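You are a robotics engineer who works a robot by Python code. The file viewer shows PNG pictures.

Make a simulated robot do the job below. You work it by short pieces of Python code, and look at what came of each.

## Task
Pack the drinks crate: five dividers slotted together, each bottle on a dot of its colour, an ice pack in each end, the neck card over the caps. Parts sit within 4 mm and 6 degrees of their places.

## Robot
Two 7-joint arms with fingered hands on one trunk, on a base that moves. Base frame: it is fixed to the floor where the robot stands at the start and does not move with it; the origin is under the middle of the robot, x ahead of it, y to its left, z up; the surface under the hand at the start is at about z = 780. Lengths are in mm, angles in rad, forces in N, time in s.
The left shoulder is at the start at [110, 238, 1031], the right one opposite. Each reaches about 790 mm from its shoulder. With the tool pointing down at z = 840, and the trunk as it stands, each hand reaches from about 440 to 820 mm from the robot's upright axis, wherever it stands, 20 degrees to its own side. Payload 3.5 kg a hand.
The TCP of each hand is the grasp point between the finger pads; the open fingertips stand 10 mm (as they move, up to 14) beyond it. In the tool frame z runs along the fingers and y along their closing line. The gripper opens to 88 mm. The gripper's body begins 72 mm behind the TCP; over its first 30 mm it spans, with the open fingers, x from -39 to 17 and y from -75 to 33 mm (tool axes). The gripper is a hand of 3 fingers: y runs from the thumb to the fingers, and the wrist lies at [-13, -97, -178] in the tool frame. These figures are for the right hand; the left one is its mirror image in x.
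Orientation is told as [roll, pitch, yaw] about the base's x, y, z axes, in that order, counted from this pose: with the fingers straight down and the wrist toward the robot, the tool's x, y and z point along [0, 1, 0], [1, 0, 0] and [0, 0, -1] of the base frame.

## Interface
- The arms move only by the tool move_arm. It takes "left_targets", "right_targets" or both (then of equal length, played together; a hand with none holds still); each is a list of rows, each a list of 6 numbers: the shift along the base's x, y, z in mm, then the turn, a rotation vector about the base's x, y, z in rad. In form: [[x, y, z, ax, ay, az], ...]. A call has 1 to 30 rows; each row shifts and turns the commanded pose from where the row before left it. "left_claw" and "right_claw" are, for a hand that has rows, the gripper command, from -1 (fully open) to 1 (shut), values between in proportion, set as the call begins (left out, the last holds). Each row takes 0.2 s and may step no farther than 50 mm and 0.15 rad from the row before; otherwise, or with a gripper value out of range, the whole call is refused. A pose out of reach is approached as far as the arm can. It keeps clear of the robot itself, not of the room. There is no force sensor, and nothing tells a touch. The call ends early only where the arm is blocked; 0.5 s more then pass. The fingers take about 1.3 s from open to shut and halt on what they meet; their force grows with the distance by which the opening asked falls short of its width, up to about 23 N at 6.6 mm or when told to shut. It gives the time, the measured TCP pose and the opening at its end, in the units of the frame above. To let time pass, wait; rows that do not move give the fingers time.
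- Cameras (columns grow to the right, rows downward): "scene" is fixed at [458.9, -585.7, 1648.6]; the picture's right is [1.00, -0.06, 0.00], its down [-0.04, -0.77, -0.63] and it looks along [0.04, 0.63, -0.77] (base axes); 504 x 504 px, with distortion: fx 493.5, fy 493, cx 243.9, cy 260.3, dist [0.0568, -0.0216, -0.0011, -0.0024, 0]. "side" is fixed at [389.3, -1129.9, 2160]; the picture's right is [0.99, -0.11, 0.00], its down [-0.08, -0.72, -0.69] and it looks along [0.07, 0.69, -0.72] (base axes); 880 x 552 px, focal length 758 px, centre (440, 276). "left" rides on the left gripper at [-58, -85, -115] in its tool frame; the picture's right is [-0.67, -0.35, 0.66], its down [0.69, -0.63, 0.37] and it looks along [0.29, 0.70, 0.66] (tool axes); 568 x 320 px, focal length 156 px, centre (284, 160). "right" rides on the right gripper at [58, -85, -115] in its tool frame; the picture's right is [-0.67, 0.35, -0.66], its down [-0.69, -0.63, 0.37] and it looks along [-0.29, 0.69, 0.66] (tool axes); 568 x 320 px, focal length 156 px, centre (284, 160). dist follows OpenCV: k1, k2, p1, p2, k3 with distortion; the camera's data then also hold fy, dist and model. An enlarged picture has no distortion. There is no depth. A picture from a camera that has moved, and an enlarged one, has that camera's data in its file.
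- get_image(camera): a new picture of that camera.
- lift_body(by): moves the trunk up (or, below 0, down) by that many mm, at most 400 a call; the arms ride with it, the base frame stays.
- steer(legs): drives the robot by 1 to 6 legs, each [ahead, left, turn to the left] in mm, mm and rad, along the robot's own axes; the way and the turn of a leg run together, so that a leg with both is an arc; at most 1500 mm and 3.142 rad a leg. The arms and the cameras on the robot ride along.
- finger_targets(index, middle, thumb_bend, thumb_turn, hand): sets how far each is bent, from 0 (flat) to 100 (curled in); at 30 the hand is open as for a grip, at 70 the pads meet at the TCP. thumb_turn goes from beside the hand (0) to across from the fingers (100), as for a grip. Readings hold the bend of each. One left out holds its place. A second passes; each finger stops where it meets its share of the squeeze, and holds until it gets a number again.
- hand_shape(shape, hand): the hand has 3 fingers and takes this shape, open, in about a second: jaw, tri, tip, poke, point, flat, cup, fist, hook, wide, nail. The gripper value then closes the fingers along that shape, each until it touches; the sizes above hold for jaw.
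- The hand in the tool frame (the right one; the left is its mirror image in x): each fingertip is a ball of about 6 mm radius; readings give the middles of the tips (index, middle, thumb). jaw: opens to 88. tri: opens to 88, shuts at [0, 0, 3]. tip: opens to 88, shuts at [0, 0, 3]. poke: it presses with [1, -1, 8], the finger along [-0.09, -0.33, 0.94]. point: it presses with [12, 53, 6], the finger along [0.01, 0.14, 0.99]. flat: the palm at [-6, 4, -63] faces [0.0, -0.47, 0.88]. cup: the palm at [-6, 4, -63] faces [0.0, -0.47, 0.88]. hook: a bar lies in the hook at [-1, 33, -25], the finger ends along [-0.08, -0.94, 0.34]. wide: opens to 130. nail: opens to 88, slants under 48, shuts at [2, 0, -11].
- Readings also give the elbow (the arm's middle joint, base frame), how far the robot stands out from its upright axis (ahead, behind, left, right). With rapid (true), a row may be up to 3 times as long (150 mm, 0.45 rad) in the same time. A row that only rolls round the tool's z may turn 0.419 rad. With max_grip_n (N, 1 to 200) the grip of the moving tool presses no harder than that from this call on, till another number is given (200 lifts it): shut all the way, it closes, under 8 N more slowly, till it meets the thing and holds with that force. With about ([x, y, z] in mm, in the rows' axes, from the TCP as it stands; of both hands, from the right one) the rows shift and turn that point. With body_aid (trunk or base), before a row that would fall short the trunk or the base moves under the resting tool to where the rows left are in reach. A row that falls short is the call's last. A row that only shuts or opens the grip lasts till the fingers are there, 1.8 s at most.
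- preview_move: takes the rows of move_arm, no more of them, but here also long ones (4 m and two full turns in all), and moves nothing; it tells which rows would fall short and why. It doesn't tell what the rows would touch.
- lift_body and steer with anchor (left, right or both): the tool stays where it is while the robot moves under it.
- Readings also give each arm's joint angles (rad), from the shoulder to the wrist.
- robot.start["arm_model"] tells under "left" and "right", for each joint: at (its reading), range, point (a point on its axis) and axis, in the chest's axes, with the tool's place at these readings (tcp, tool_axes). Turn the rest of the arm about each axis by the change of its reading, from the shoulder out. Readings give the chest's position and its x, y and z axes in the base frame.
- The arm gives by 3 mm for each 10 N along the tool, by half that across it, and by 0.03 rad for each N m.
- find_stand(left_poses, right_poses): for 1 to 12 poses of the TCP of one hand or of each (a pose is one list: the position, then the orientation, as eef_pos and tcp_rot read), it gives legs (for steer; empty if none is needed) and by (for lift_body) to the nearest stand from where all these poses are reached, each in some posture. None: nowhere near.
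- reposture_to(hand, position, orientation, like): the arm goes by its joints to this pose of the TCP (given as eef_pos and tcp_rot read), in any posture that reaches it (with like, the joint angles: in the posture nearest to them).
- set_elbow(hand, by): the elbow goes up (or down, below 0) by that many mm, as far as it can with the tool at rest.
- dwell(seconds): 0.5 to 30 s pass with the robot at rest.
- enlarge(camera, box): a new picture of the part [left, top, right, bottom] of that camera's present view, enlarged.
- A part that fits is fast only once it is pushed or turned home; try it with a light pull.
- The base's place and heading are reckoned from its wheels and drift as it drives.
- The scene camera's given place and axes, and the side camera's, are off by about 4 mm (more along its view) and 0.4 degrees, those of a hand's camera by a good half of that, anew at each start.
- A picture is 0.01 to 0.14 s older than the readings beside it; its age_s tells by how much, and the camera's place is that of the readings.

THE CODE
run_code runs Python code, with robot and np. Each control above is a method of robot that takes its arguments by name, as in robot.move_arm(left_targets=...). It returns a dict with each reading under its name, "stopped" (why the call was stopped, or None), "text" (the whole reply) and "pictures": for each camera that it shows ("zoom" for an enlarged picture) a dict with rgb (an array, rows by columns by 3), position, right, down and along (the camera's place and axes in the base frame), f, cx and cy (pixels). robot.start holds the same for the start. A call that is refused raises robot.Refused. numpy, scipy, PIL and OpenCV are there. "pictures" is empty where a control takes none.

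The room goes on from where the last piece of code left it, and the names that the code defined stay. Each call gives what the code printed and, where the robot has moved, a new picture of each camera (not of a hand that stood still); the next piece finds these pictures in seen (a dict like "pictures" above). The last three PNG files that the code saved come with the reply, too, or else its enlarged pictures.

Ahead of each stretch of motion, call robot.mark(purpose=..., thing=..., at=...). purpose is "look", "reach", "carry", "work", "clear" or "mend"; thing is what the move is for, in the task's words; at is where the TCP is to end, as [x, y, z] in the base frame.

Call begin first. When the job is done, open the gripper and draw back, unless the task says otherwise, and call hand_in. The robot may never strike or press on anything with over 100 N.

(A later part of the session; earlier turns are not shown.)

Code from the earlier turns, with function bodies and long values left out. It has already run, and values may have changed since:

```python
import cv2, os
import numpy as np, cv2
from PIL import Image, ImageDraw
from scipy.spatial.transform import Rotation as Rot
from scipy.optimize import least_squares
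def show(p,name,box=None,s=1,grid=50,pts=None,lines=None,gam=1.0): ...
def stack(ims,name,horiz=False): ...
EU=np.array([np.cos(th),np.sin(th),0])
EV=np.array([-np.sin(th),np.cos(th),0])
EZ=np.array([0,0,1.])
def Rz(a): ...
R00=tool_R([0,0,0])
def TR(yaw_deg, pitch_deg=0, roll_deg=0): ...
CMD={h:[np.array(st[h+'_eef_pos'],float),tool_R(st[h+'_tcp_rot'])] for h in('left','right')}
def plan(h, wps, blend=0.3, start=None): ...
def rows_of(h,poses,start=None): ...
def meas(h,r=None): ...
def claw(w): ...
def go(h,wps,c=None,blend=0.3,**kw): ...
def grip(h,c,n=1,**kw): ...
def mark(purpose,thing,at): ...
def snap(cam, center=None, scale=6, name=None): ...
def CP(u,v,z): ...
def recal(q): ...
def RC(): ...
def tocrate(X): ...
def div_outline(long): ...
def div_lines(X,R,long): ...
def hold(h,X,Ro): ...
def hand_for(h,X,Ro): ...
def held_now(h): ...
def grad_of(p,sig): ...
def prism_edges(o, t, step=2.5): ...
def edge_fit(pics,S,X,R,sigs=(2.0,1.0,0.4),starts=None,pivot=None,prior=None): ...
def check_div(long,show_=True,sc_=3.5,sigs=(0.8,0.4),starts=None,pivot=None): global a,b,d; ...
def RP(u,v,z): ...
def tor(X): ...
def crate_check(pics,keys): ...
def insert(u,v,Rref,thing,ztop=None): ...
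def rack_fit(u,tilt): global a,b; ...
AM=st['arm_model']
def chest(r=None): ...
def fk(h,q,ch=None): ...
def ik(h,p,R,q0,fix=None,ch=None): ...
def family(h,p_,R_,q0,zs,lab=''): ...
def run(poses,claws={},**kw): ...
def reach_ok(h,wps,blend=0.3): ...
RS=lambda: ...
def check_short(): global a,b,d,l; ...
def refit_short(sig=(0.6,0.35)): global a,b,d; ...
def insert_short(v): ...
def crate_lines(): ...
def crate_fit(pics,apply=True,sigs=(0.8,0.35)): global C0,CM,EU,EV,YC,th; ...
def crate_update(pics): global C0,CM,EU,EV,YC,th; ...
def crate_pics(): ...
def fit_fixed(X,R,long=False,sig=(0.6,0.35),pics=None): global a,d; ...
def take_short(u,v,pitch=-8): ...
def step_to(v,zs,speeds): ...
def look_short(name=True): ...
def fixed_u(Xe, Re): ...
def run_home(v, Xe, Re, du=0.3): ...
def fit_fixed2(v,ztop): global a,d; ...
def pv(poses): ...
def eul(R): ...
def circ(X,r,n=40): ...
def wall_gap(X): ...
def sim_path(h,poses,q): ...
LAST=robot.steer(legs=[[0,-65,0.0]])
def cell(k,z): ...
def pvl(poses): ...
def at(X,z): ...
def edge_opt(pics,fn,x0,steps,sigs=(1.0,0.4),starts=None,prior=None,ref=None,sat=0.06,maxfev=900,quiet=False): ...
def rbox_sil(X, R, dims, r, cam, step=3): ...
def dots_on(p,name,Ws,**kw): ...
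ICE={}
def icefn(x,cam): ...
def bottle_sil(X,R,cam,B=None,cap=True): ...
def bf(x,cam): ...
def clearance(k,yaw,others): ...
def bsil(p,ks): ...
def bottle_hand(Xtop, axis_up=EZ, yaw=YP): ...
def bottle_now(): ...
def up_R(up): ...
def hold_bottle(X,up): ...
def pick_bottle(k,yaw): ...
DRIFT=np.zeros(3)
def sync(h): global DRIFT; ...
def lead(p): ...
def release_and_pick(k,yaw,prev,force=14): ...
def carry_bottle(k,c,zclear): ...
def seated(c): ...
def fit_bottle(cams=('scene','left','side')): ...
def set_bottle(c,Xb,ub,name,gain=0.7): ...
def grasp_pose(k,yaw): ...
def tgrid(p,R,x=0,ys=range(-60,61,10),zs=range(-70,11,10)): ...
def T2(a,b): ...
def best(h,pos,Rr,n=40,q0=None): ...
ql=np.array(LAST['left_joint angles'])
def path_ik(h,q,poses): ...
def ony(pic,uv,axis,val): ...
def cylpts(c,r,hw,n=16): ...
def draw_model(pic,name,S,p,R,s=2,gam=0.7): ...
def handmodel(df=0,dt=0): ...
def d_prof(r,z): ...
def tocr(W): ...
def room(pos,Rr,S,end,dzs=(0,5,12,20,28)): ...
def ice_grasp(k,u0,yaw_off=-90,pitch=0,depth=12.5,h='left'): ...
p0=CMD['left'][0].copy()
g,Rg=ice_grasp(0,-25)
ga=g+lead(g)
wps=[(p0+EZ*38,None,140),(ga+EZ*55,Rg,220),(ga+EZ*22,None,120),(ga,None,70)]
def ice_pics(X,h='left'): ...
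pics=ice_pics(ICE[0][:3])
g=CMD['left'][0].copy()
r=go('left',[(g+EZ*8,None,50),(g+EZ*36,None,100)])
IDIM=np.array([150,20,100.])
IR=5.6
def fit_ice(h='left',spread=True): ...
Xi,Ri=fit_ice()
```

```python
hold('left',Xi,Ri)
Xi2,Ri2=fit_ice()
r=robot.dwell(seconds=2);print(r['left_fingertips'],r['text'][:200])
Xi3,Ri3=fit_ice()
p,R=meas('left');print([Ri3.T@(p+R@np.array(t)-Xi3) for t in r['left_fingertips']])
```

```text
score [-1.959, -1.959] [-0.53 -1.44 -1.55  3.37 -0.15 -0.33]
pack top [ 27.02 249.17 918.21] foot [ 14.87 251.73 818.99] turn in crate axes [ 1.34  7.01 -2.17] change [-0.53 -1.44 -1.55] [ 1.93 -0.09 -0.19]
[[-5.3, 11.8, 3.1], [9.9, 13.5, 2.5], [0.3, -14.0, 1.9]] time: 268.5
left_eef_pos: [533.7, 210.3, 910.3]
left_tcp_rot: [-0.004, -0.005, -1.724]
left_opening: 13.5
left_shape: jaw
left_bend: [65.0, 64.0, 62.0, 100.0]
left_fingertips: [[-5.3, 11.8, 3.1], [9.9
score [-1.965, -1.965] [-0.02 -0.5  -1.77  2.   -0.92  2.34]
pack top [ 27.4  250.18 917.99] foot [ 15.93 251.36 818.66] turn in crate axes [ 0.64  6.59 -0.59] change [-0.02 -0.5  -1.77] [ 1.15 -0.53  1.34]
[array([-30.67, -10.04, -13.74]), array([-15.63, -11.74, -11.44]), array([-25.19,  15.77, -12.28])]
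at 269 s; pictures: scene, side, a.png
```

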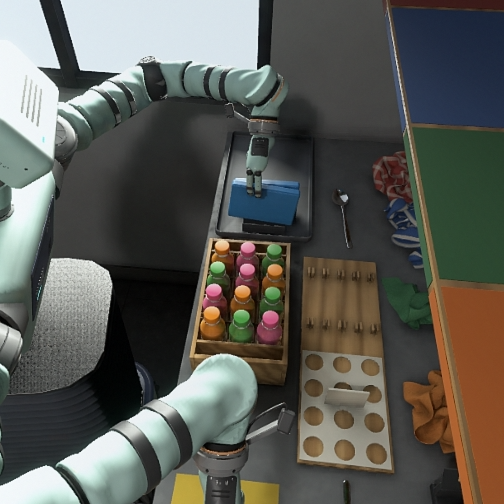

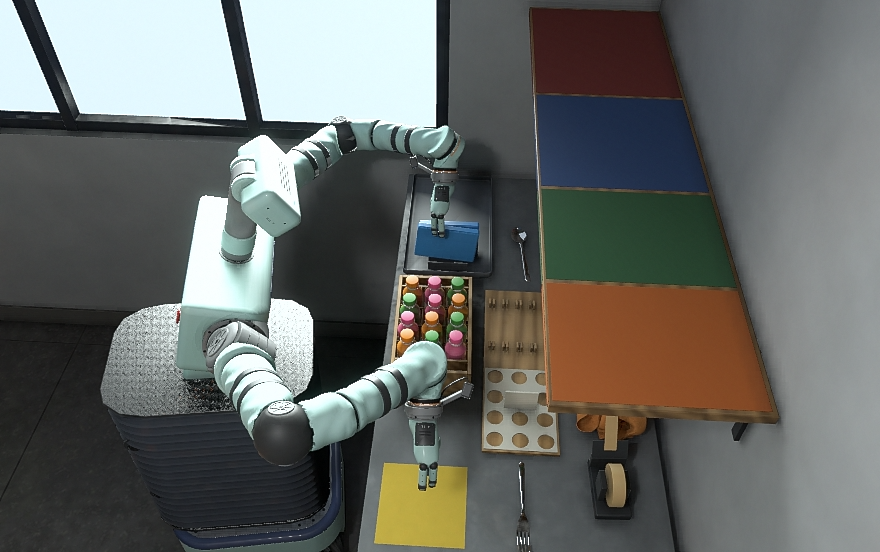

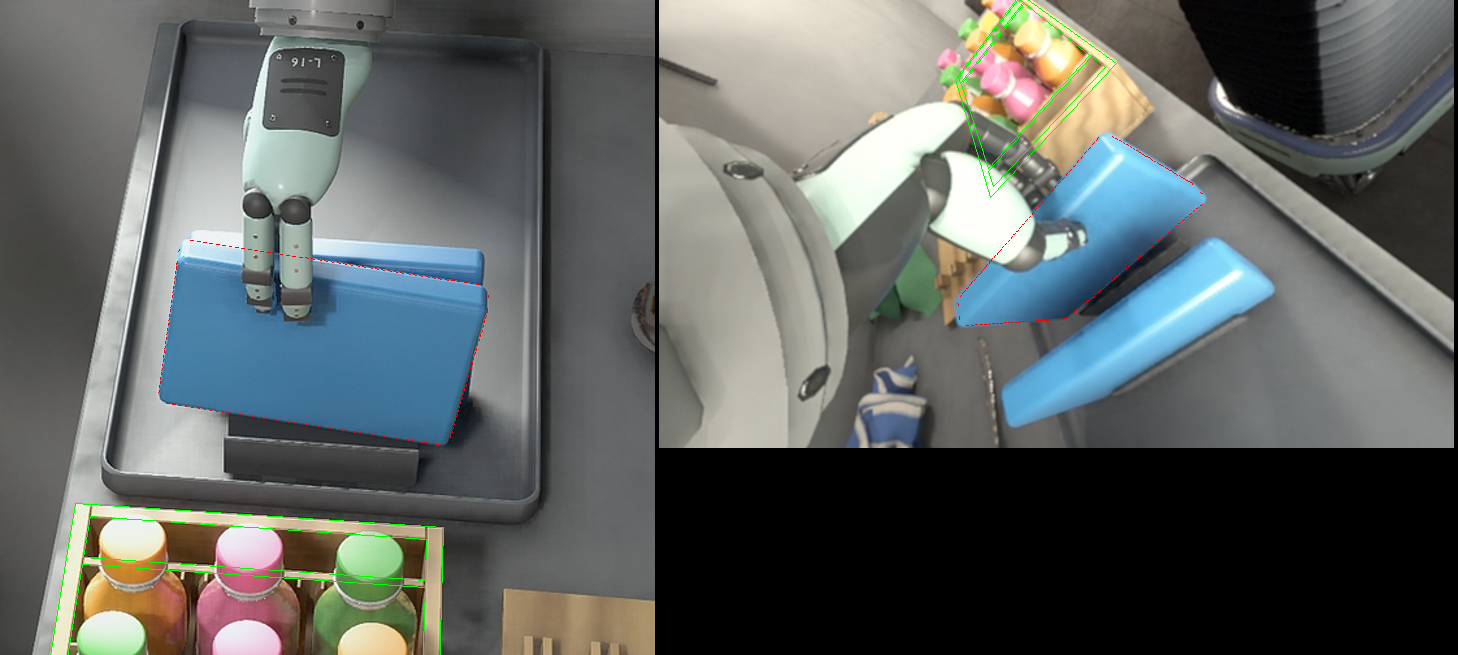

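```python
hold('left',Xi3,Ri3);sync('left')
g=CMD['left'][0].copy()
ph,Rh=hand_for('left',CP(0,-121,884+100),RC());ph=ph+lead(ph)*[1,1,0]*0
zt=ph[2]+56
wps=[(g+EZ*15,None,90),(at(g,zt),Rh,150),(at(ph,zt)-EV*4,None,170),(ph,None,110)]
assert reach_ok('left',wps+[(ph-EZ*96,None,150)])
print(tocrate(ph),zt)
mark('carry','ice pack',ph-EZ*95)
r=go('left',wps,blend=0.4);print(r['left_fingertips'],r['left_joint angles'])
Xi,Ri=fit_ice()
p,R=meas('left');print([Ri.T@(p+R@np.array(t)-Xi) for t in r['left_fingertips']])
```

```text
[ -25.72 -119.2   973.77] 1029.7683527658724
left t 273.5 stopped None pos [ 454.5 -153.8  973.9] err [-0.32  0.06  0.13] rot err deg [ 0.2  -0.03 -0.07] open 13.8 elbow [421.2, 221.0, 1081.8]
[[-5.7, 11.6, 2.6], [8.0, 11.4, 3.4], [-1.3, -15.5, 2.3]] [1.895, 0.532, -1.045, 1.662, 2.075, -1.351, 0.183]
score [-1.77, -1.77] [ 1.08  2.17 -1.94 -0.14 11.11  1.06]
pack top [   0.44 -118.75  982.18] foot [ -10.66 -118.6   882.8 ] turn in crate axes [0.12 6.37 0.55] change [ 1.08  2.17 -1.94] [-0.08  6.37  0.61]
[array([-30.55, -11.78, -14.83]), array([-17.01, -11.74, -12.6 ]), array([-25.95,  15.27, -13.87])]
at 274 s; pictures: scene, left, side, a.png
```

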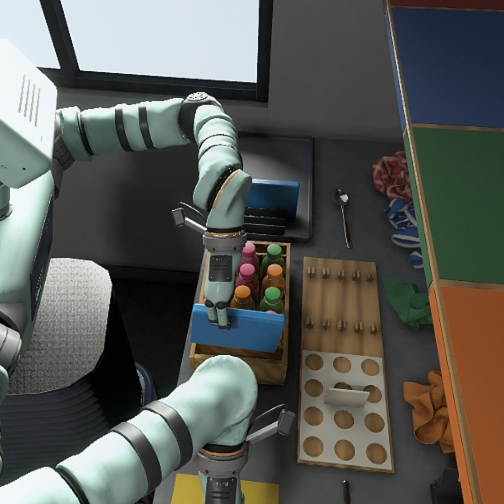

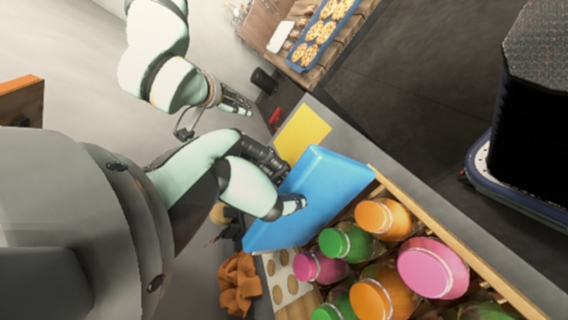

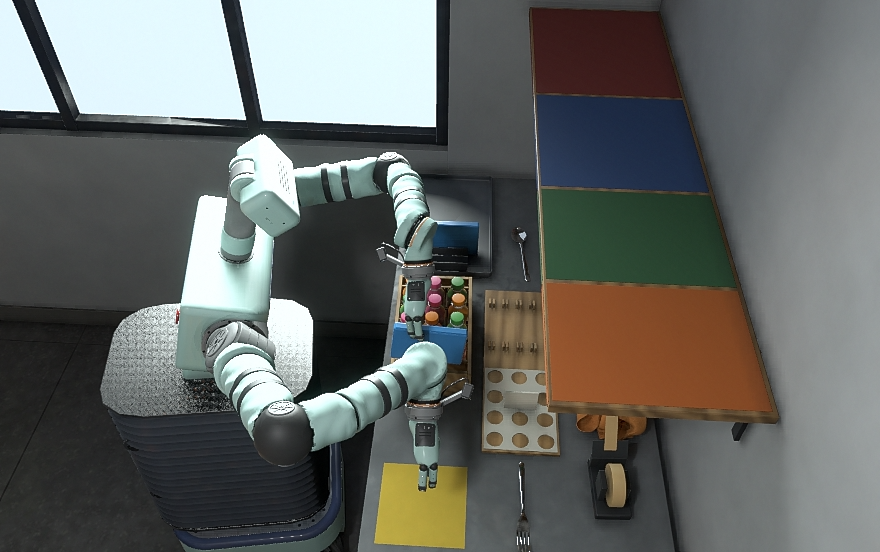

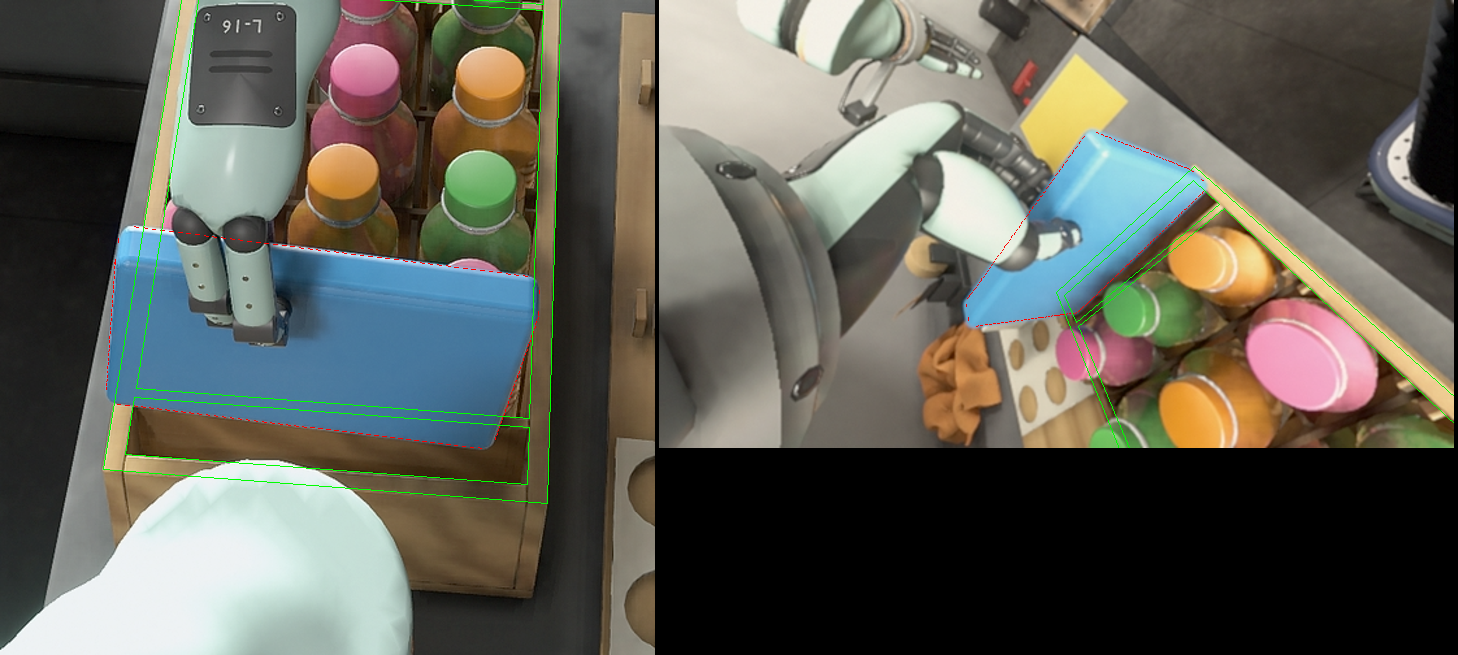

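```python
sync('left');hold('left',Xi,Ri)
p,R=meas('left');print(tocrate(p),np.degrees(Rot.from_matrix(RC().T@R@TR(-98.14).T@RC()).as_rotvec()))
tv=np.degrees(Rot.from_matrix(RC().T@Ri).as_rotvec())
Rt=RC()@Rot.from_euler('y',tv[1],degrees=True).as_matrix()
def ice_at(fu,v,fz,Rt,h='left'): return hand_for(h,CP(fu,v,fz)+Rt[:,2]*100,Rt)
p1,R1=ice_at(-1.5,-121,876,Rt);p2,_=ice_at(-1.5,-121,846,Rt)
print(tocrate(p1),tocrate(p2))
Sh,_=handmodel(df=-4.9,dt=-2.8)
So,_=handmodel(df=2,dt=0.5)
for ro in(0,-3,-6):
    Rr=Rot.from_rotvec(EV*np.radians(-ro)).as_matrix()@R1
    for u in(-23,-25,-27):
        pos=CP(u,tocrate(p1)[1],877.7)
        print(ro,u,[round(room(pos+EZ*dz,Rr,Sh,-1,(0,))[0],1) for dz in(40,30,20,10,0)],np.round(room(pos,Rr,So,-1),1),(RC().T@Rr@np.array([0,0,-100])).round(1))
```

```text
[ -26.04 -119.19  973.9 ] [-0.58 -6.36 -0.15]
[ -16.89 -121.21  967.1 ] [ -16.89 -121.21  937.1 ]
0 -23 [np.float64(13.8), np.float64(9.9), np.float64(5.4), np.float64(5.3), np.float64(4.2)] [2.9 5.2] [-11.1   1.4  99.4]
0 -25 [np.float64(15.1), np.float64(10.7), np.float64(7.0), np.float64(6.9), np.float64(5.1)] [4.5 5.2] [-11.1   1.4  99.4]
0 -27 [np.float64(16.2), np.float64(9.4), np.float64(5.8), np.float64(5.8), np.float64(3.6)] [3.  5.2] [-11.1   1.4  99.4]
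-3 -23 [np.float64(13.7), np.float64(9.3), np.float64(4.8), np.float64(4.6), np.float64(3.5)] [2.2 5.5] [-5.8  1.4 99.8]
-3 -25 [np.float64(15.0), np.float64(10.3), np.float64(6.4), np.float64(6.2), np.float64(5.1)] [3.9 5.5] [-5.8  1.4 99.8]
-3 -27 [np.float64(16.2), np.float64(10.1), np.float64(6.5), np.float64(6.4), np.float64(5.3)] [4.1 5.5] [-5.8  1.4 99.8]
-6 -23 [np.float64(13.7), np.float64(8.6), np.float64(4.2), np.float64(4.0), np.float64(2.9)] [1.5 5.9] [ -0.6   1.4 100. ]
-6 -25 [np.float64(15.0), np.float64(9.6), np.float64(5.7), np.float64(5.5), np.float64(4.4)] [3.1 5.9] [ -0.6   1.4 100. ]
-6 -27 [np.float64(16.3), np.float64(10.7), np.float64(7.2), np.float64(7.1), np.float64(6.0)] [4.9 5.9] [ -0.6   1.4 100. ]
at 274 s; pictures: none, as the robot has not moved
```

```python
vv=tocrate(p1)[1]
e=CP(-25.3,vv,878)
wps=[(p1+EZ*1,R1,28),(p2,None,55),(CP(-25.3,vv,903),None,55),(e+EZ*8,None,55),(e,None,25)]
mark('carry','ice pack',e)
r=go('left',wps,blend=0.25);print(r['left_fingertips'],tocrate(meas('left')[0]))
hold('left',CP(0,-121,888.8),RC())
Xi,Ri=fit_ice()
```

```text
left t 276.4 stopped None pos [ 453.8 -156.6  879.3] err [-1.15 -0.7   1.3 ] rot err deg [-0.4  -0.17  0.08] open 13.9 elbow [424.3, 227.3, 1016.2]
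[[-5.7, 11.6, 2.6], [8.0, 11.4, 3.4], [-1.3, -15.5, 2.3]] [ -26.34 -122.06  879.3 ]
score [-0.846, -0.846] [-0.98 -1.55  1.69 13.65  0.4   1.07]
pack top [  -0.75 -122.67  890.49] foot [  -1.22 -109.07  791.42] turn in crate axes [7.82 0.23 0.61] change [-0.98 -1.55  1.69] [7.82 0.23 0.61]
at 276 s; pictures: scene, left, side, a.png
```

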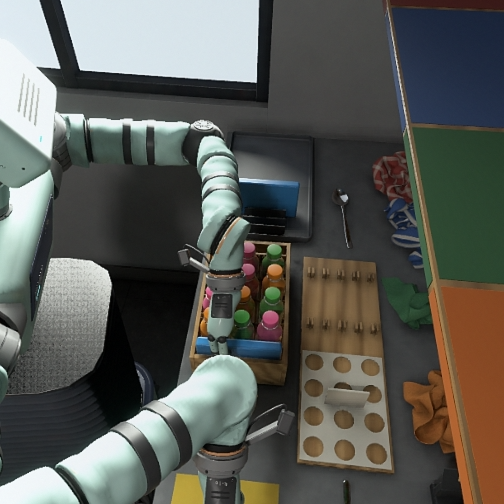

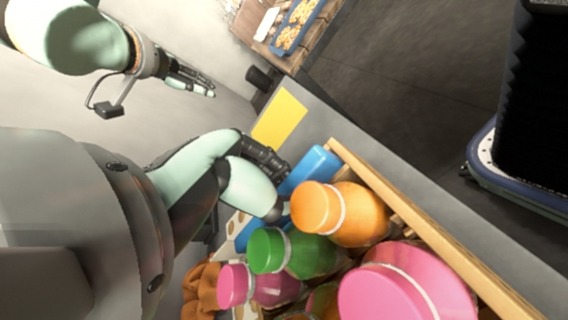

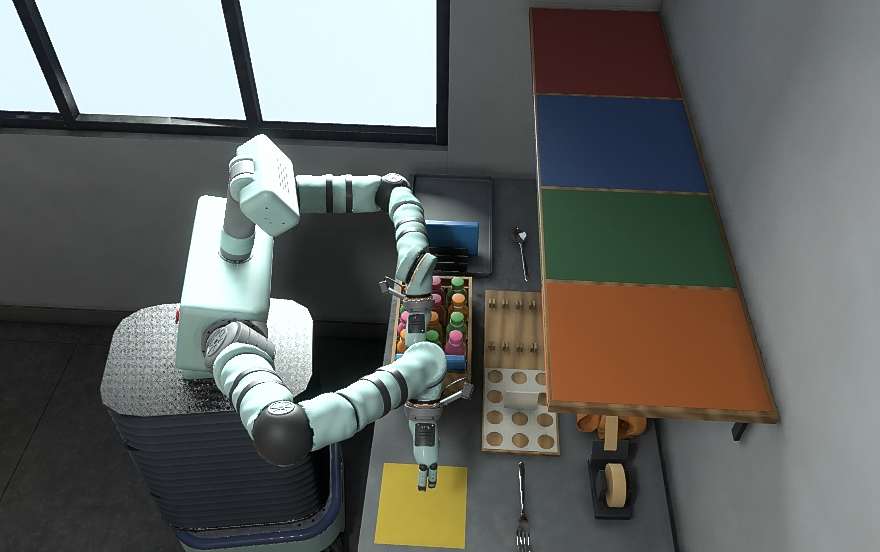

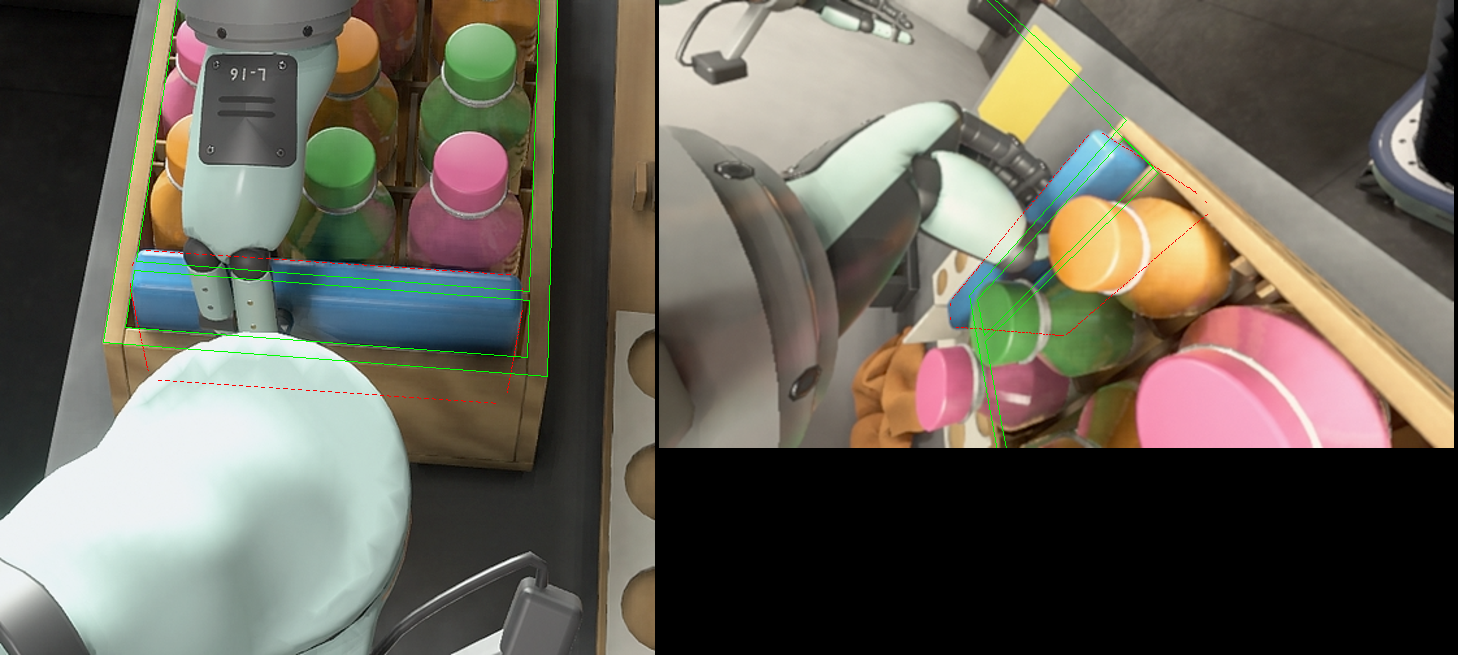

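```python
for lab,df in(('holding',-4.8),('open',0.0)):
    Sx,_=handmodel(df=df,dt=-2.8);print(lab)
    for u0 in(-24,-26,-28):
        for ro in(0,4,8):
            out=[]
            for pi in(0,-5,-10,-14):
                Rr=TR(-98.14,pi,ro);pos=CP(u0,121.5,877)-Rr@np.array([0.7,-2,2.7])
                out.append('%5.1f/%4.1f'%room(pos,Rr,Sx,1))
            print(u0,ro,out)
sync('right');print(meas('right'),LAST['right_joint angles'])
for nm,pos in(('ice1',at(ICE[1][:3],930)-EU*24),('+v hi',CP(-25,121,985)),('card',np.array([665,-238,880.])),('crate',CP(0,0,990))):
    print(nm,robot.preview_move(right_targets=rows_of('right',[(pos,TR(-20)),(pos,TR(81))]))['text'][:420])
```

```text
holding
-24 0 [' -5.8/ 7.6', ' -4.8/ 7.0', ' -1.9/ 5.8', ' -1.0/ 4.9']
-24 4 [' -3.8/ 7.2', ' -3.5/ 6.9', ' -1.1/ 5.8', ' -0.4/ 4.8']
-24 8 [' -5.3/ 6.7', ' -3.4/ 6.9', ' -0.9/ 5.7', '  0.3/ 4.8']
-26 0 [' -3.8/ 7.6', ' -3.6/ 7.0', ' -1.7/ 5.8', '  0.4/ 4.9']
-26 4 [' -5.2/ 7.2', ' -2.8/ 6.9', ' -0.7/ 5.8', '  1.0/ 4.8']
-26 8 [' -6.5/ 6.7', ' -4.3/ 6.9', ' -2.0/ 5.7', '  0.1/ 4.8']
-28 0 [' -4.4/ 7.6', ' -2.7/ 7.0', ' -0.9/ 5.8', '  1.6/ 4.9']
-28 4 [' -6.1/ 7.2', ' -4.1/ 6.9', ' -1.3/ 5.8', '  1.1/ 4.8']
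-28 8 [' -7.5/ 6.7', ' -5.4/ 6.9', ' -2.6/ 5.7', ' -0.5/ 4.8']
open
-24 0 [' -5.8/ 7.6', ' -5.0/ 7.0', ' -2.8/ 5.8', ' -2.4/ 4.9']
-24 4 [' -3.9/ 7.2', ' -3.4/ 6.9', ' -2.2/ 5.8', ' -1.7/ 4.8']
-24 8 [' -5.9/ 6.7', ' -3.8/ 6.9', ' -2.1/ 5.7', ' -1.6/ 4.8']
-26 0 [' -3.8/ 7.6', ' -3.8/ 7.0', ' -2.2/ 5.8', ' -1.6/ 4.9']
-26 4 [' -5.2/ 7.2', ' -3.8/ 6.9', ' -1.3/ 5.8', ' -0.8/ 4.8']
-26 8 [' -6.9/ 6.7', ' -5.3/ 6.9', ' -2.4/ 5.7', ' -0.2/ 4.8']
-28 0 [' -5.1/ 7.6', ' -2.8/ 7.0', ' -0.8/ 5.8', '  0.1/ 4.9']
-28 4 [' -6.9/ 7.2', ' -4.0/ 6.9', ' -1.5/ 5.8', '  0.4/ 4.8']
-28 8 [' -8.5/ 6.7', ' -5.3/ 6.9', ' -2.6/ 5.7', ' -0.5/ 4.8']
(array([ 447.2, -464.2,  939.8]), array([[ 0.99, -0.14, -0.02],
       [-0.14, -0.98, -0.13],
       [-0.  ,  0.13, -0.99]])) [2.611, 1.623, -2.375, 2.093, -2.606, 2.358, -1.571]
ice1 right hand would fall short: row 1, 2 (row 1: the arm would meet the other arm; short by 503.0 mm and 0.925 rad; no clear posture reaches the last pose from here; it does with the base 71.0 mm ahead and 71.0 to the left and the trunk moved by 150.0; with body_aid the robot looks for a place from which the rows are in reach)
right fingertips at the last pose, as now bent (base frame): [[539.0, 274.0, 927.0], [553.0, 2
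+v hi right hand would fall short: row 1, 2 (row 1: the arm would meet the other arm; short by 326.0 mm and 0.82 rad; the last pose is in reach with the trunk moved by -100.0 mm; with body_aid the robot looks for a place from which the rows are in reach)
right fingertips at the last pose, as now bent (base frame): [[486.0, 96.0, 982.0], [500.0, 94.0, 982.0], [487.0, 72.0, 982.0]]
card right hand would fall short: row 2 (row 2: joint 7 at its end (1 is at the shoulder); short by 0.0 mm and 0.942 rad; another posture of the arm reaches the last pose; with body_aid the robot looks for a place from which the rows are in reach)
right fingertips at the last pose, as now bent (base frame): [[661.0, -226.0, 877.0], [675.0, -227.0, 877.0], [662.0, -250.0, 877.0]]
crate right hand would fall short: row 1, 2 (row 1: the arm would meet the other arm; short by 194.0 mm and 0.611 rad; the last pose is in reach with the trunk moved by 50.0 mm; with body_aid the robot looks for a place from which the rows are in reach)
right fingertips at the last pose, as now bent (base frame): [[493.0, -28.0, 987.0], [507.0, -29.0, 987.0], [495.0, -51.0, 987.0]]
at 276 s; pictures: scene, side
```

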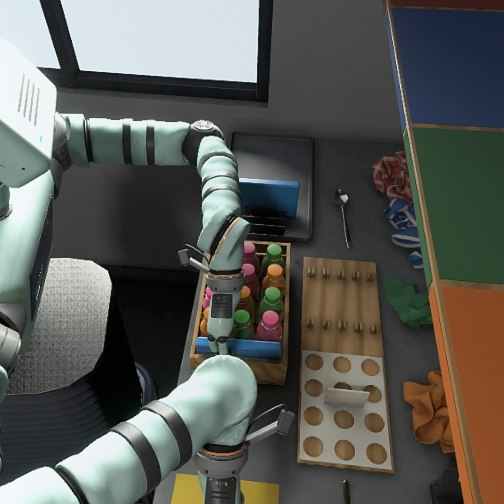

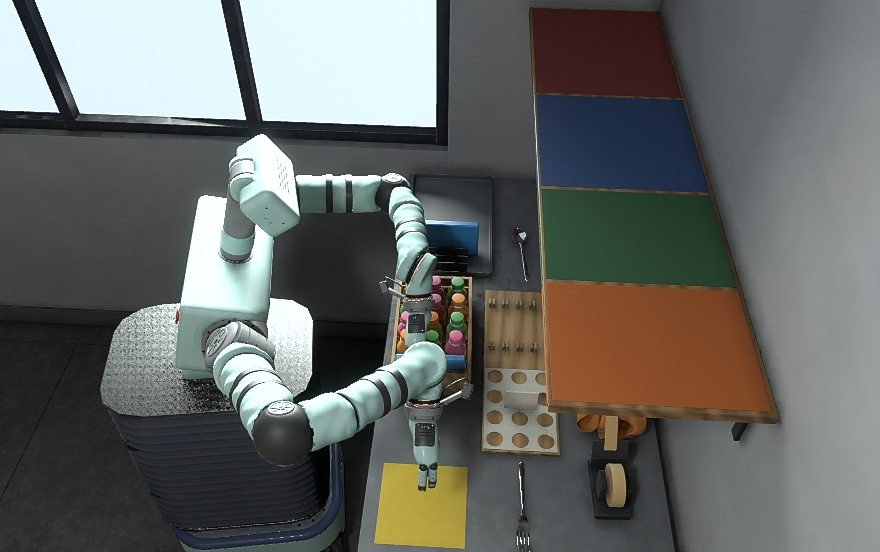

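```python
def fam(h,pos,Rr,q0,lab):
    rg=np.array(AM[h]['range']);print(lab,pos.round());q=np.array(q0,float)
    for z in (1260,1220,1180,1140,1100,1060,1020,980,940,900,860):
        qq,e=ik(h,pos,Rr,q,fix=lambda q,pts:pts[3][2]-z)
        el=fk(h,qq)[2][3]
        if e<1 and abs(el[2]-z)<2:
            q=qq;w=(qq+np.pi)%(2*np.pi)-np.pi
            print('  ',w.round(2),el.round(),'margin %.2f'%np.min(np.minimum(w-rg[:,0],rg[:,1]-w)))
q0=[2.6,1.2,-2.3,2.0,2.5,-2.4,4.5]
for u0 in (25,-25):
    g,Rg=ice_grasp(1,u0,90)
    fam('left',g,Rg,q0,'L ice1 %d'%u0)
    fam('left',CP(u0,121,878),TR(81.9),q0,'L +v %d'%u0)
    fam('left',CP(u0,121,978),TR(81.9),q0,'L +v hi %d'%u0)
```

```text
L ice1 25 [592. 255. 874.]
   [ 2.45  0.83 -2.47  1.62  2.24 -1.49  2.77] [ 365.  280. 1220.] margin 0.09
   [ 2.26  0.98 -2.13  1.63  2.16 -1.81  2.94] [ 370.  328. 1180.] margin 0.06
   [ 2.06  1.05 -1.83  1.63  2.14 -2.07  3.06] [ 373.  355. 1140.] margin -0.06
   [ 1.86  1.07 -1.53  1.63  2.16 -2.33 -3.09] [ 375.  371. 1100.] margin -0.09
   [ 1.68  1.04 -1.26  1.63  2.24 -2.63 -2.92] [ 376.  377. 1060.] margin 0.08
   [ 1.21 -0.11  0.41  1.61  0.82  2.77  2.73] [353. 133. 860.] margin 0.09
L +v 25 [539.  77. 878.]
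   [ 2.48  0.49 -2.24  1.59  2.55 -1.71  3.14] [ 373.  172. 1220.] margin -0.13
   [ 2.29  0.6  -1.95  1.6   2.48 -2.02 -2.91] [ 397.  214. 1180.] margin 0.09
   [ 2.12  0.65 -1.72  1.6   2.5  -2.32 -2.7 ] [ 411.  238. 1140.] margin 0.30
   [ 1.96  0.66 -1.5   1.6   2.62 -2.65 -2.44] [ 419.  250. 1100.] margin 0.21
L +v hi 25 [539.  77. 978.]
   [ 2.62  0.58 -2.17  1.53  2.74 -1.97  3.12] [ 344.  191. 1260.] margin -0.12
   [ 2.42  0.68 -1.85  1.53  2.73 -2.32 -2.86] [ 375.  226. 1220.] margin 0.14
   [ 2.24  0.7  -1.59  1.54  2.87 -2.7  -2.52] [ 395.  243. 1180.] margin -0.00
L ice1 -25 [543. 262. 874.]
   [ 2.63  0.77 -2.7   1.85  2.24 -1.26  2.78] [ 339.  259. 1260.] margin -0.13
   [ 2.45  1.01 -2.36  1.86  2.15 -1.63  2.98] [ 345.  328. 1220.] margin 0.02
   [ 2.25  1.12 -2.07  1.87  2.14 -1.91  3.11] [ 349.  364. 1180.] margin -0.11
   [ 2.04  1.18 -1.77  1.88  2.17 -2.17 -3.05] [ 351.  387. 1140.] margin -0.05
   [ 1.82  1.19 -1.48  1.88  2.25 -2.43 -2.9 ] [ 353.  400. 1100.] margin 0.10
   [ 1.62  1.16 -1.21  1.87  2.42 -2.78 -2.67] [ 354.  406. 1060.] margin 0.08
L +v -25 [490.  84. 878.]
   [ 2.67  0.43 -2.39  1.81  2.6  -1.46  3.09] [ 337.  147. 1260.] margin -0.08
   [ 2.45  0.61 -2.08  1.82  2.5  -1.82 -2.9 ] [ 375.  208. 1220.] margin 0.10
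   [ 2.27  0.69 -1.86  1.82  2.51 -2.11 -2.69] [ 395.  240. 1180.] margin 0.31
   [ 2.1   0.72 -1.65  1.83  2.58 -2.39 -2.48] [ 408.  259. 1140.] margin 0.28
   [ 1.95  0.72 -1.46  1.83  2.78 -2.76 -2.17] [ 416.  270. 1100.] margin 0.08
L +v hi -25 [490.  84. 978.]
   [ 2.59  0.71 -2.    1.76  2.74 -2.1  -2.9 ] [ 344.  229. 1260.] margin 0.10
   [ 2.4   0.77 -1.74  1.76  2.82 -2.42 -2.61] [ 371.  254. 1220.] margin 0.04
   [ 2.22  0.78 -1.51  1.76  3.08 -2.85 -2.2 ] [ 391.  267. 1180.] margin -0.21
at 276 s; pictures: none, as the robot has not moved
```

```python
q0=[1.9,0.4,-1.4,1.3,2.2,-1.1,-0.1]
for u0 in (-25,25):
    g,Rg=ice_grasp(1,u0,90,h='right')
    fam('right',g,Rg,q0,'R ice1 %d'%u0)
    fam('right',CP(u0,121,978),TR(81.9),q0,'R +v hi %d'%u0)
def pose6(p,Rr): return [float(v) for v in p]+[float(v) for v in Rot.from_matrix(Rr@R00.T).as_euler('xyz')]
print(pose6(*meas('right')),LAST['right_tcp_rot'])
for u0 in(-25,25):
    g,Rg=ice_grasp(1,u0,90,h='right')
    print(robot.find_stand(right_poses=[pose6(g,Rg),pose6(g+EZ*105,Rg),pose6(CP(u0,121,978),TR(81.9)),pose6(CP(u0,121,878),TR(81.9))])['text'])
```

```text
R ice1 -25 [541. 262. 874.]
   [ 2.22 -0.29 -2.45  0.25 -2.67 -1.09 -0.47] [ 338.  -41. 1060.] margin 0.11
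R +v hi -25 [490.  84. 978.]
   [ 2.62  0.6  -2.08  1.6   3.03 -0.63 -0.49] [ 344. -240. 1260.] margin -0.17
   [ 2.42  0.67 -1.8   1.61  2.58 -0.76 -0.11] [ 375. -270. 1220.] margin 0.28
   [ 2.24  0.69 -1.56  1.61  2.35 -0.93  0.11] [ 395. -285. 1180.] margin 0.52
   [ 2.08  0.67 -1.34  1.61  2.2  -1.11  0.25] [ 410. -290. 1140.] margin 0.66
   [ 1.94  0.62 -1.13  1.6   2.1  -1.3   0.36] [ 420. -287. 1100.] margin 0.76
   [ 1.81  0.54 -0.94  1.6   2.03 -1.5   0.45] [ 426. -277. 1060.] margin 0.83
   [ 1.7   0.44 -0.75  1.59  1.97 -1.72  0.53] [ 426. -259. 1020.] margin 0.84
   [ 1.59  0.29 -0.56  1.59  1.92 -1.98  0.61] [ 419. -230.  980.] margin 0.69
   [ 1.5   0.07 -0.31  1.58  1.88 -2.36  0.73] [ 398. -181.  940.] margin 0.47
R ice1 25 [591. 255. 874.]
R +v hi 25 [539.  77. 978.]
   [ 2.67  0.45 -2.34  1.38 -2.72 -0.78 -0.87] [ 338. -200. 1260.] margin 0.14
   [ 2.44  0.6  -1.94  1.39  2.89 -0.82 -0.4 ] [ 375. -249. 1220.] margin -0.03
   [ 2.26  0.64 -1.65  1.4   2.56 -0.96 -0.13] [ 397. -270. 1180.] margin 0.31
   [ 2.1   0.64 -1.4   1.4   2.34 -1.13  0.04] [ 411. -279. 1140.] margin 0.52
   [ 1.95  0.59 -1.16  1.39  2.2  -1.32  0.17] [ 421. -278. 1100.] margin 0.67
   [ 1.82  0.51 -0.93  1.39  2.08 -1.52  0.27] [ 426. -268. 1060.] margin 0.78
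   [ 1.71  0.4  -0.7   1.38  1.98 -1.75  0.36] [ 426. -248. 1020.] margin 0.80
   [ 1.6   0.23 -0.44  1.37  1.87 -2.05  0.45] [ 417. -213.  980.] margin 0.63
   [ 1.53 -0.2   0.1   1.37  1.71 -2.71  0.61] [ 371. -116.  941.] margin 0.16
[447.2, -464.2, 939.8, -0.0009999999999998899, -0.135, -1.7159999999999993] [-0.001, -0.135, -1.716]
legs: [[0.0, 0.0, 0.524]]
by: 0.0
legs: [[75.0, 75.0, 0.0], [0.0, 0.0, 0.262]]
by: -100.0
at 276 s; pictures: scene, side
```

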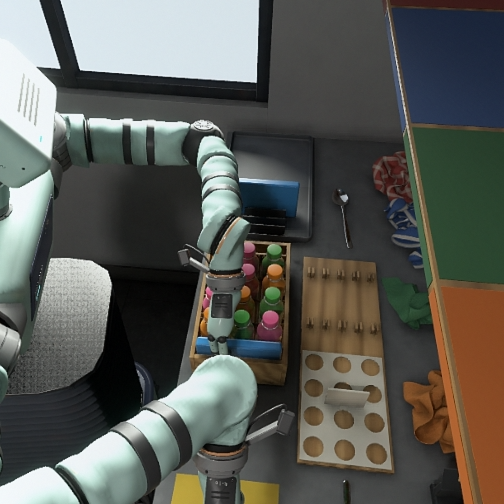

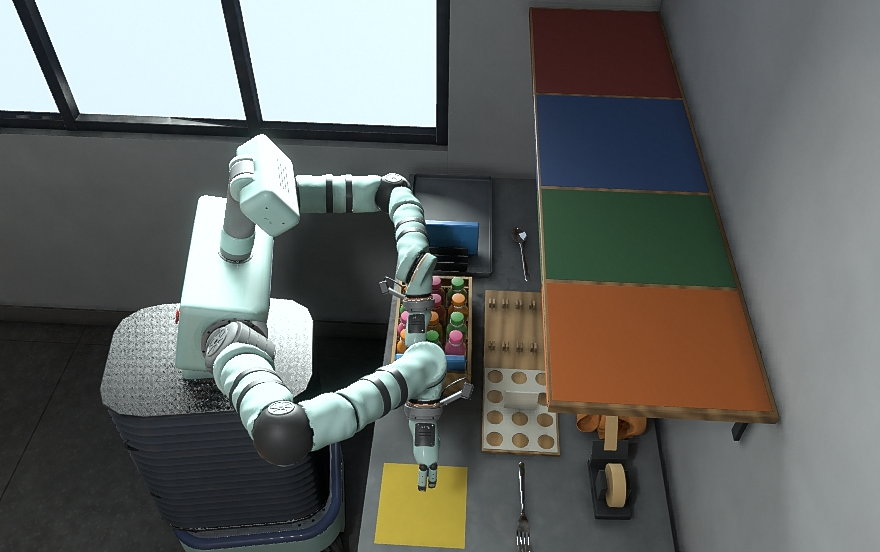

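```python
from scipy.optimize import brentq
def finger_chain(mcp,pip,dip,tip,ytip):
    # planar chain with coupled flexion, moved so that its tip lies at ytip at the same depth
    P=np.array([mcp,pip,dip,tip],float);D=np.diff(P[:,1:],axis=0);L=np.linalg.norm(D,axis=1);a=np.arctan2(D[:,0],D[:,1]);rel=a-a[0]
    def ch(s,a0): an=a0+rel*s;return P[0,1:]+np.cumsum(L[:,None]*np.c_[np.sin(an),np.cos(an)],0)
    x=least_squares(lambda x:ch(*x)[-1]-[ytip,P[3,2]],[1,a[0]]).x
    P[1:,1:]=ch(*x);return P
FCH=(((-10,26,-67),(-8.3,31.3,-31.7),(-6.9,25.6,-9.6),(-6.1,16.4,2.9)),((9,29,-67),(8.4,39.5,-31),(8.6,30,-8),(8.4,15.6,2.9)))
def fingers(yt):
    S=[]
    def cap(a,b,r0,r1,n=6):
        for s in np.linspace(0,1,n):S.append(list(np.array(a)*(1-s)+np.array(b)*s)+[r0*(1-s)+r1*s])
    for F in FCH:
        mcp,pip,dip,tip=finger_chain(*F,yt)
        cap(tip,dip,5.7,6.0);cap(dip,pip,6.1,6.4);cap(pip,mcp,6.8,7.2,8)
        for c,r,hw in((dip,5.8,6.7),(pip,6.8,7.5)):
            for w in cylpts(c,r-.7,hw-.7):S.append(list(w)+[.7])
    return np.array(S)
for yt in(11.5,18,26,34):print(yt,[finger_chain(*F,yt)[1:3,1:].round(1).tolist() for F in FCH])
pl=pics[1];Rg0=TR(np.degrees(ICE[0][3])-90);p00=np.array([532.6,209.2,875.3])
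draw_model(pl,'a',fingers(25.8),p00,Rg0,s=3);Image.open('a.png').crop((600,180,1000,480)).resize((1200,900)).save('a.png')
show(pl,'b',s=3,gam=0.6,grid=0);Image.open('b.png').crop((600,180,1000,480)).resize((1200,900)).save('b.png')
for yt in(12,18,24,30):
    Sx=fingers(yt);print('finger tips at',yt)
    for u0 in(24,25.5,27):
        out=[]
        for pi in(0,-5,-10,-14):
            Rr=TR(-98.14,pi,0);pos=CP(u0,121.5,877.5)-Rr@np.array([0.7,yt-13.5,2.7])
            out.append('%5.1f'%room(pos,Rr,Sx,1)[0])
        print('  ',u0,out)
```

```text
11.5 [[[27.6, -31.3], [20.7, -9.6]], [[36.6, -30.3], [26.1, -7.7]]]
18 [[[32.4, -31.9], [27.1, -9.7]], [[41.1, -31.5], [32.2, -8.2]]]
26 [[[36.9, -33.0], [34.0, -10.4]], [[45.7, -33.4], [39.3, -9.3]]]
34 [[[40.1, -34.2], [40.0, -11.4]], [[49.3, -35.5], [45.7, -10.8]]]
finger tips at 12
   24 [' -3.8', ' -1.7', '  0.4', '  2.3']
   25.5 [' -3.4', ' -2.2', ' -0.7', '  1.3']
   27 [' -3.8', ' -3.2', ' -1.5', '  0.8']
finger tips at 18
   24 [' -3.3', ' -0.5', '  1.5', '  3.3']
   25.5 [' -2.4', ' -1.7', '  0.3', '  2.2']
   27 [' -3.7', ' -2.4', ' -0.7', '  1.1']
finger tips at 24
   24 [' -1.6', '  0.6', '  3.1', '  3.9']
   25.5 [' -2.1', ' -0.8', '  2.0', '  2.8']
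   27 [' -3.3', ' -1.1', '  0.9', '  1.8']
finger tips at 30
   24 ['  0.1', '  2.2', '  3.9', '  4.7']
   25.5 [' -0.8', '  1.1', '  2.8', '  3.7']
   27 [' -2.0', '  0.3', '  1.7', '  2.7']
at 276 s; pictures: a.png, b.png
```

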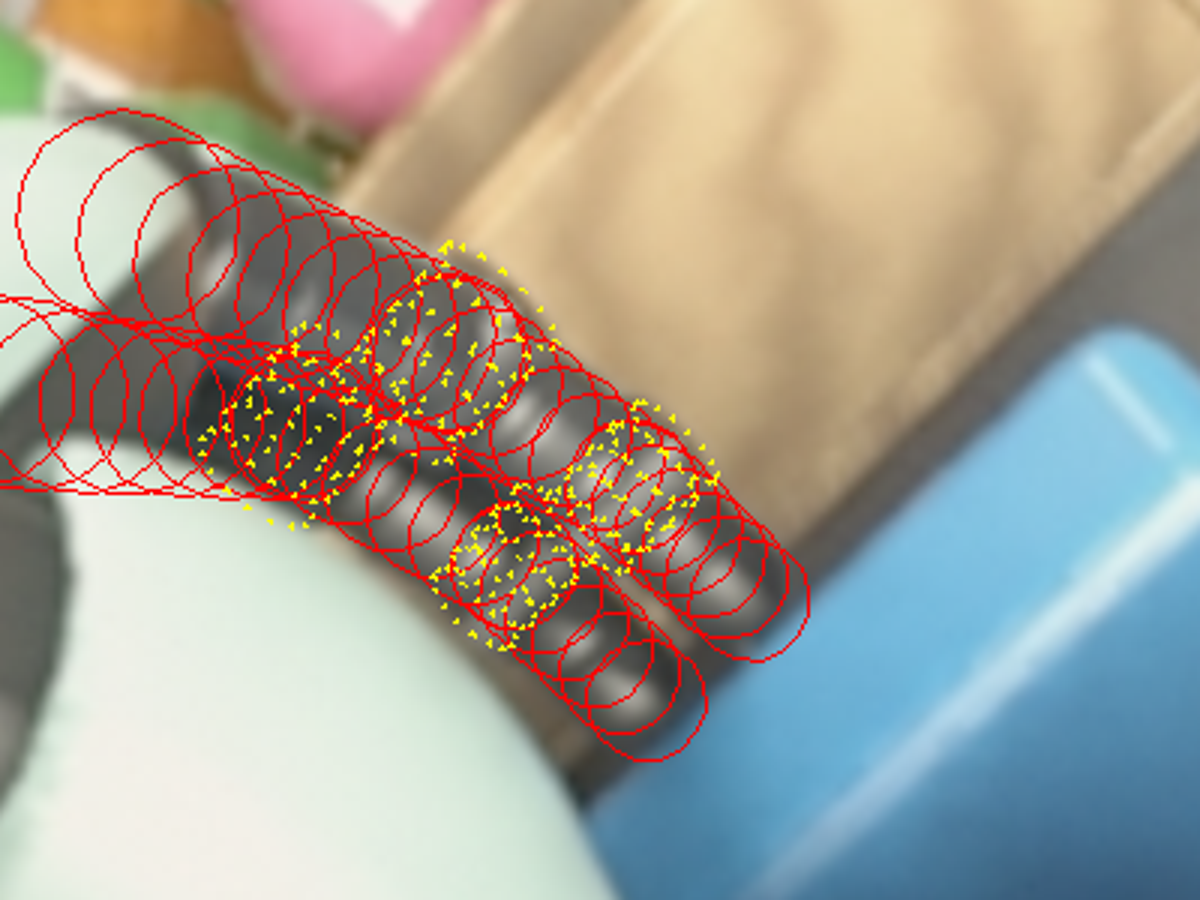

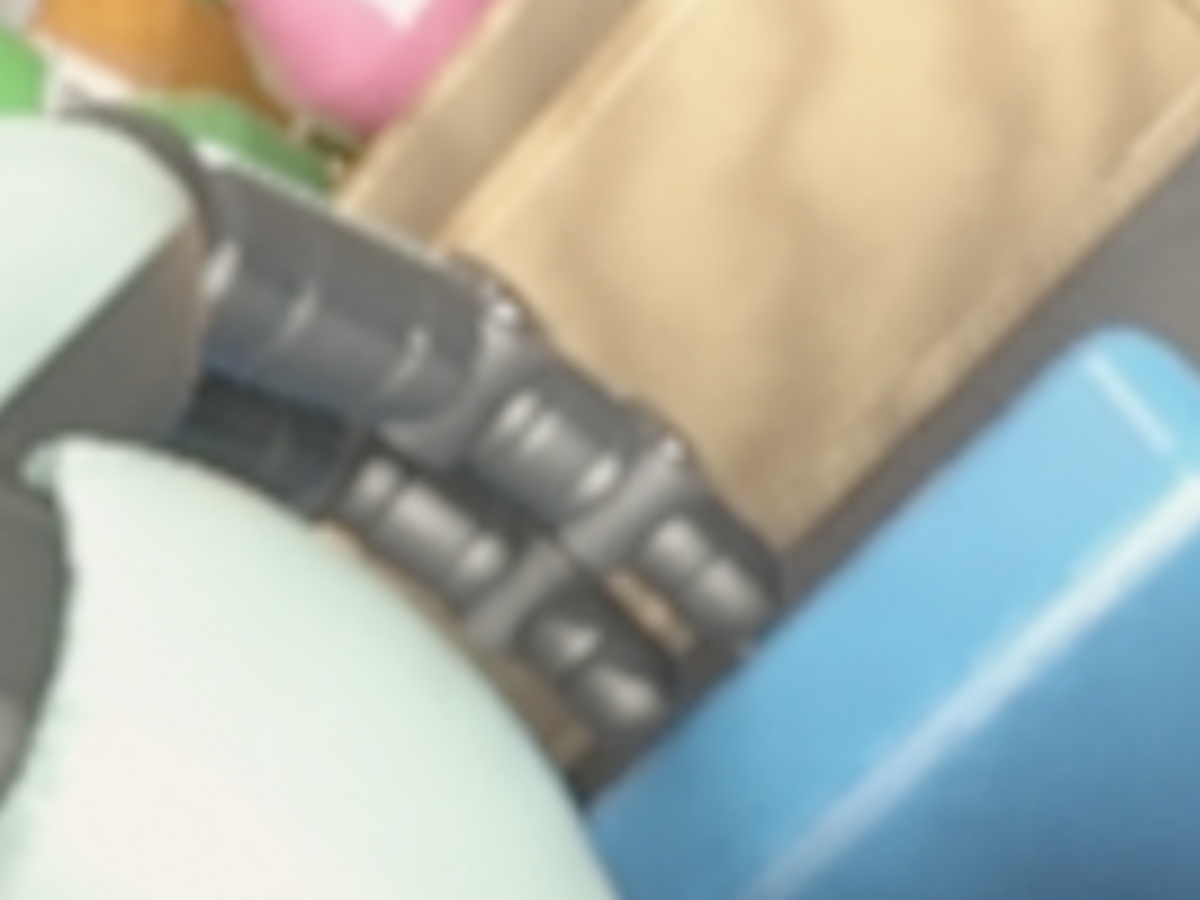

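```python
Sx=fingers(17)
for u0 in(17,19,21,23,25):
    out=[]
    for ro in(8,4,0,-4,-8,-12,-16,-20):
        Rr=TR(-98.14,-11,ro);pos=CP(u0,121.5,877)-Rr@np.array([0.7,3.5,2.7])
        out.append('%5.1f'%room(pos,Rr,Sx,1)[0])
    print('  ',u0,out)
p0=CMD['left'][0].copy()
g,Rg=ice_grasp(1,23,depth=13.5);e=CP(23,121,878)
wps=[(p0+EZ*50,None,140),(g+EZ*58,Rg,200),(g,None,90),(g+EZ*105,None,150),(e+EZ*100,TR(-98.14),200),(e+EZ*30,TR(-98.14,-11,-6),100),(e,None,100)]
print(reach_ok('left',wps))
q=np.array(LAST['left_joint angles'])
for i,(pos,Rr) in enumerate(plan('left',wps)):
    q,er=ik('left',pos,Rr,q,fix=lambda q,pts:0.05*(pts[3][2]-1020))
    if i%4==0:print(pos.round(),q.round(2),round(wall_gap(fk('left',q)[2][3])))
```

```text
17 [' -0.5', '  0.3', '  0.6', '  1.4', '  1.7', '  0.9', ' -1.0', ' -2.7']
   19 [' -0.5', '  0.3', '  0.9', '  1.9', '  1.6', ' -0.5', ' -2.0', ' -3.6']
   21 [' -0.5', '  0.6', '  1.4', '  1.7', ' -0.2', ' -2.0', ' -3.6', ' -5.2']
   23 [' -0.5', '  1.0', '  2.1', '  0.1', ' -1.3', ' -2.7', ' -4.1', ' -5.7']
   25 [' -0.1', '  1.5', '  0.9', ' -0.9', ' -2.4', ' -3.9', ' -5.2', ' -6.4']
True
[ 455. -156.  887.] [ 1.71  0.49 -1.1   1.69  1.87 -1.26  0.12] 371
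[484. -66. 929.] [ 1.62  0.7  -0.91  1.76  2.1  -1.47  0.04] 304
[533.  84. 930.] [ 1.48  1.   -0.79  1.67  2.42 -1.66 -0.27] 222
[582. 233. 931.] [ 1.4   1.1  -0.65  1.29  2.68 -2.07 -0.46] 198
[589. 255. 884.] [ 1.39  1.14 -0.82  1.22  2.68 -1.92 -0.69] 191
[582. 233. 978.] [ 1.44  1.01 -0.45  1.22  2.76 -2.38 -0.18] 215
[540.  88. 975.] [ 1.51  0.91 -0.63  1.55  2.53 -1.94 -0.07] 242
[537.  77. 902.] [ 1.49  1.02 -0.96  1.53  2.64 -1.5  -0.5 ] 221
at 276 s; pictures: scene, side
```

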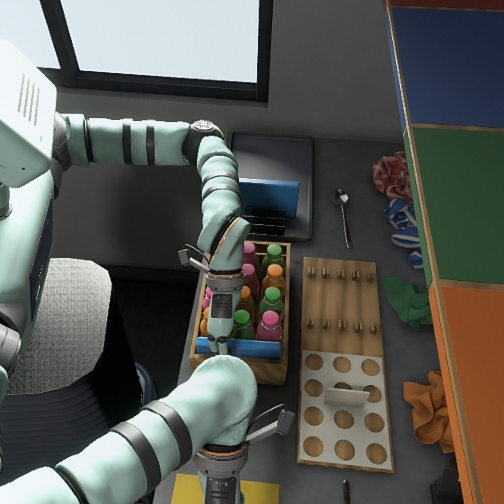

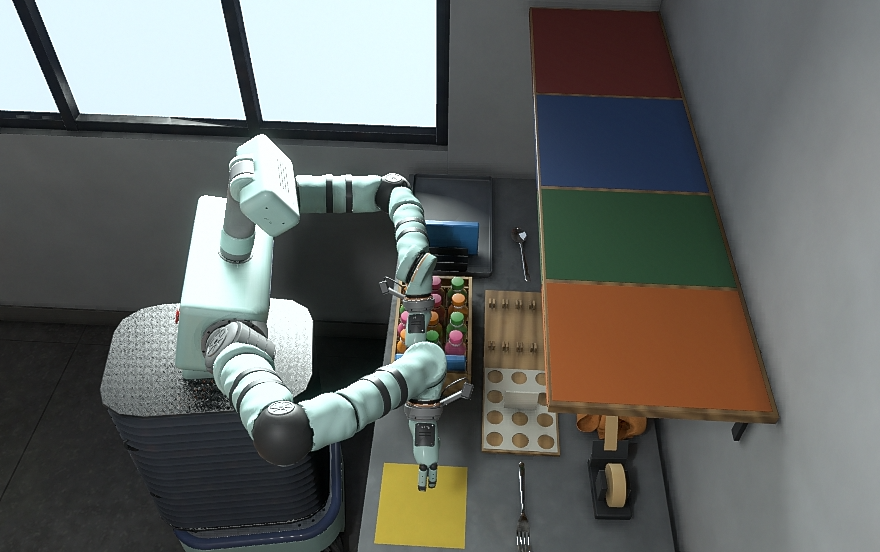

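```python
p,R=meas('left')
for w in(26,30,34,38):
    So,_=handmodel(df=w/2+6-16.4,dt=w/2+6-18.3);print(w,np.round(room(p-DRIFT,R,So,-1),1),np.round(room(p,R,So,-1),1))
q=snap('left',p+R@np.array([0,-25,-25]),2.6);show(q,'a',s=2,gam=0.7,grid=0)
```

```text
26 [4.  6.6] [4.2 6.9]
30 [3.5 6.6] [3.6 7. ]
34 [2.9 6.7] [3. 7.]
38 [2.3 6.7] [2.5 7. ]
at 276 s; pictures: a.png
```

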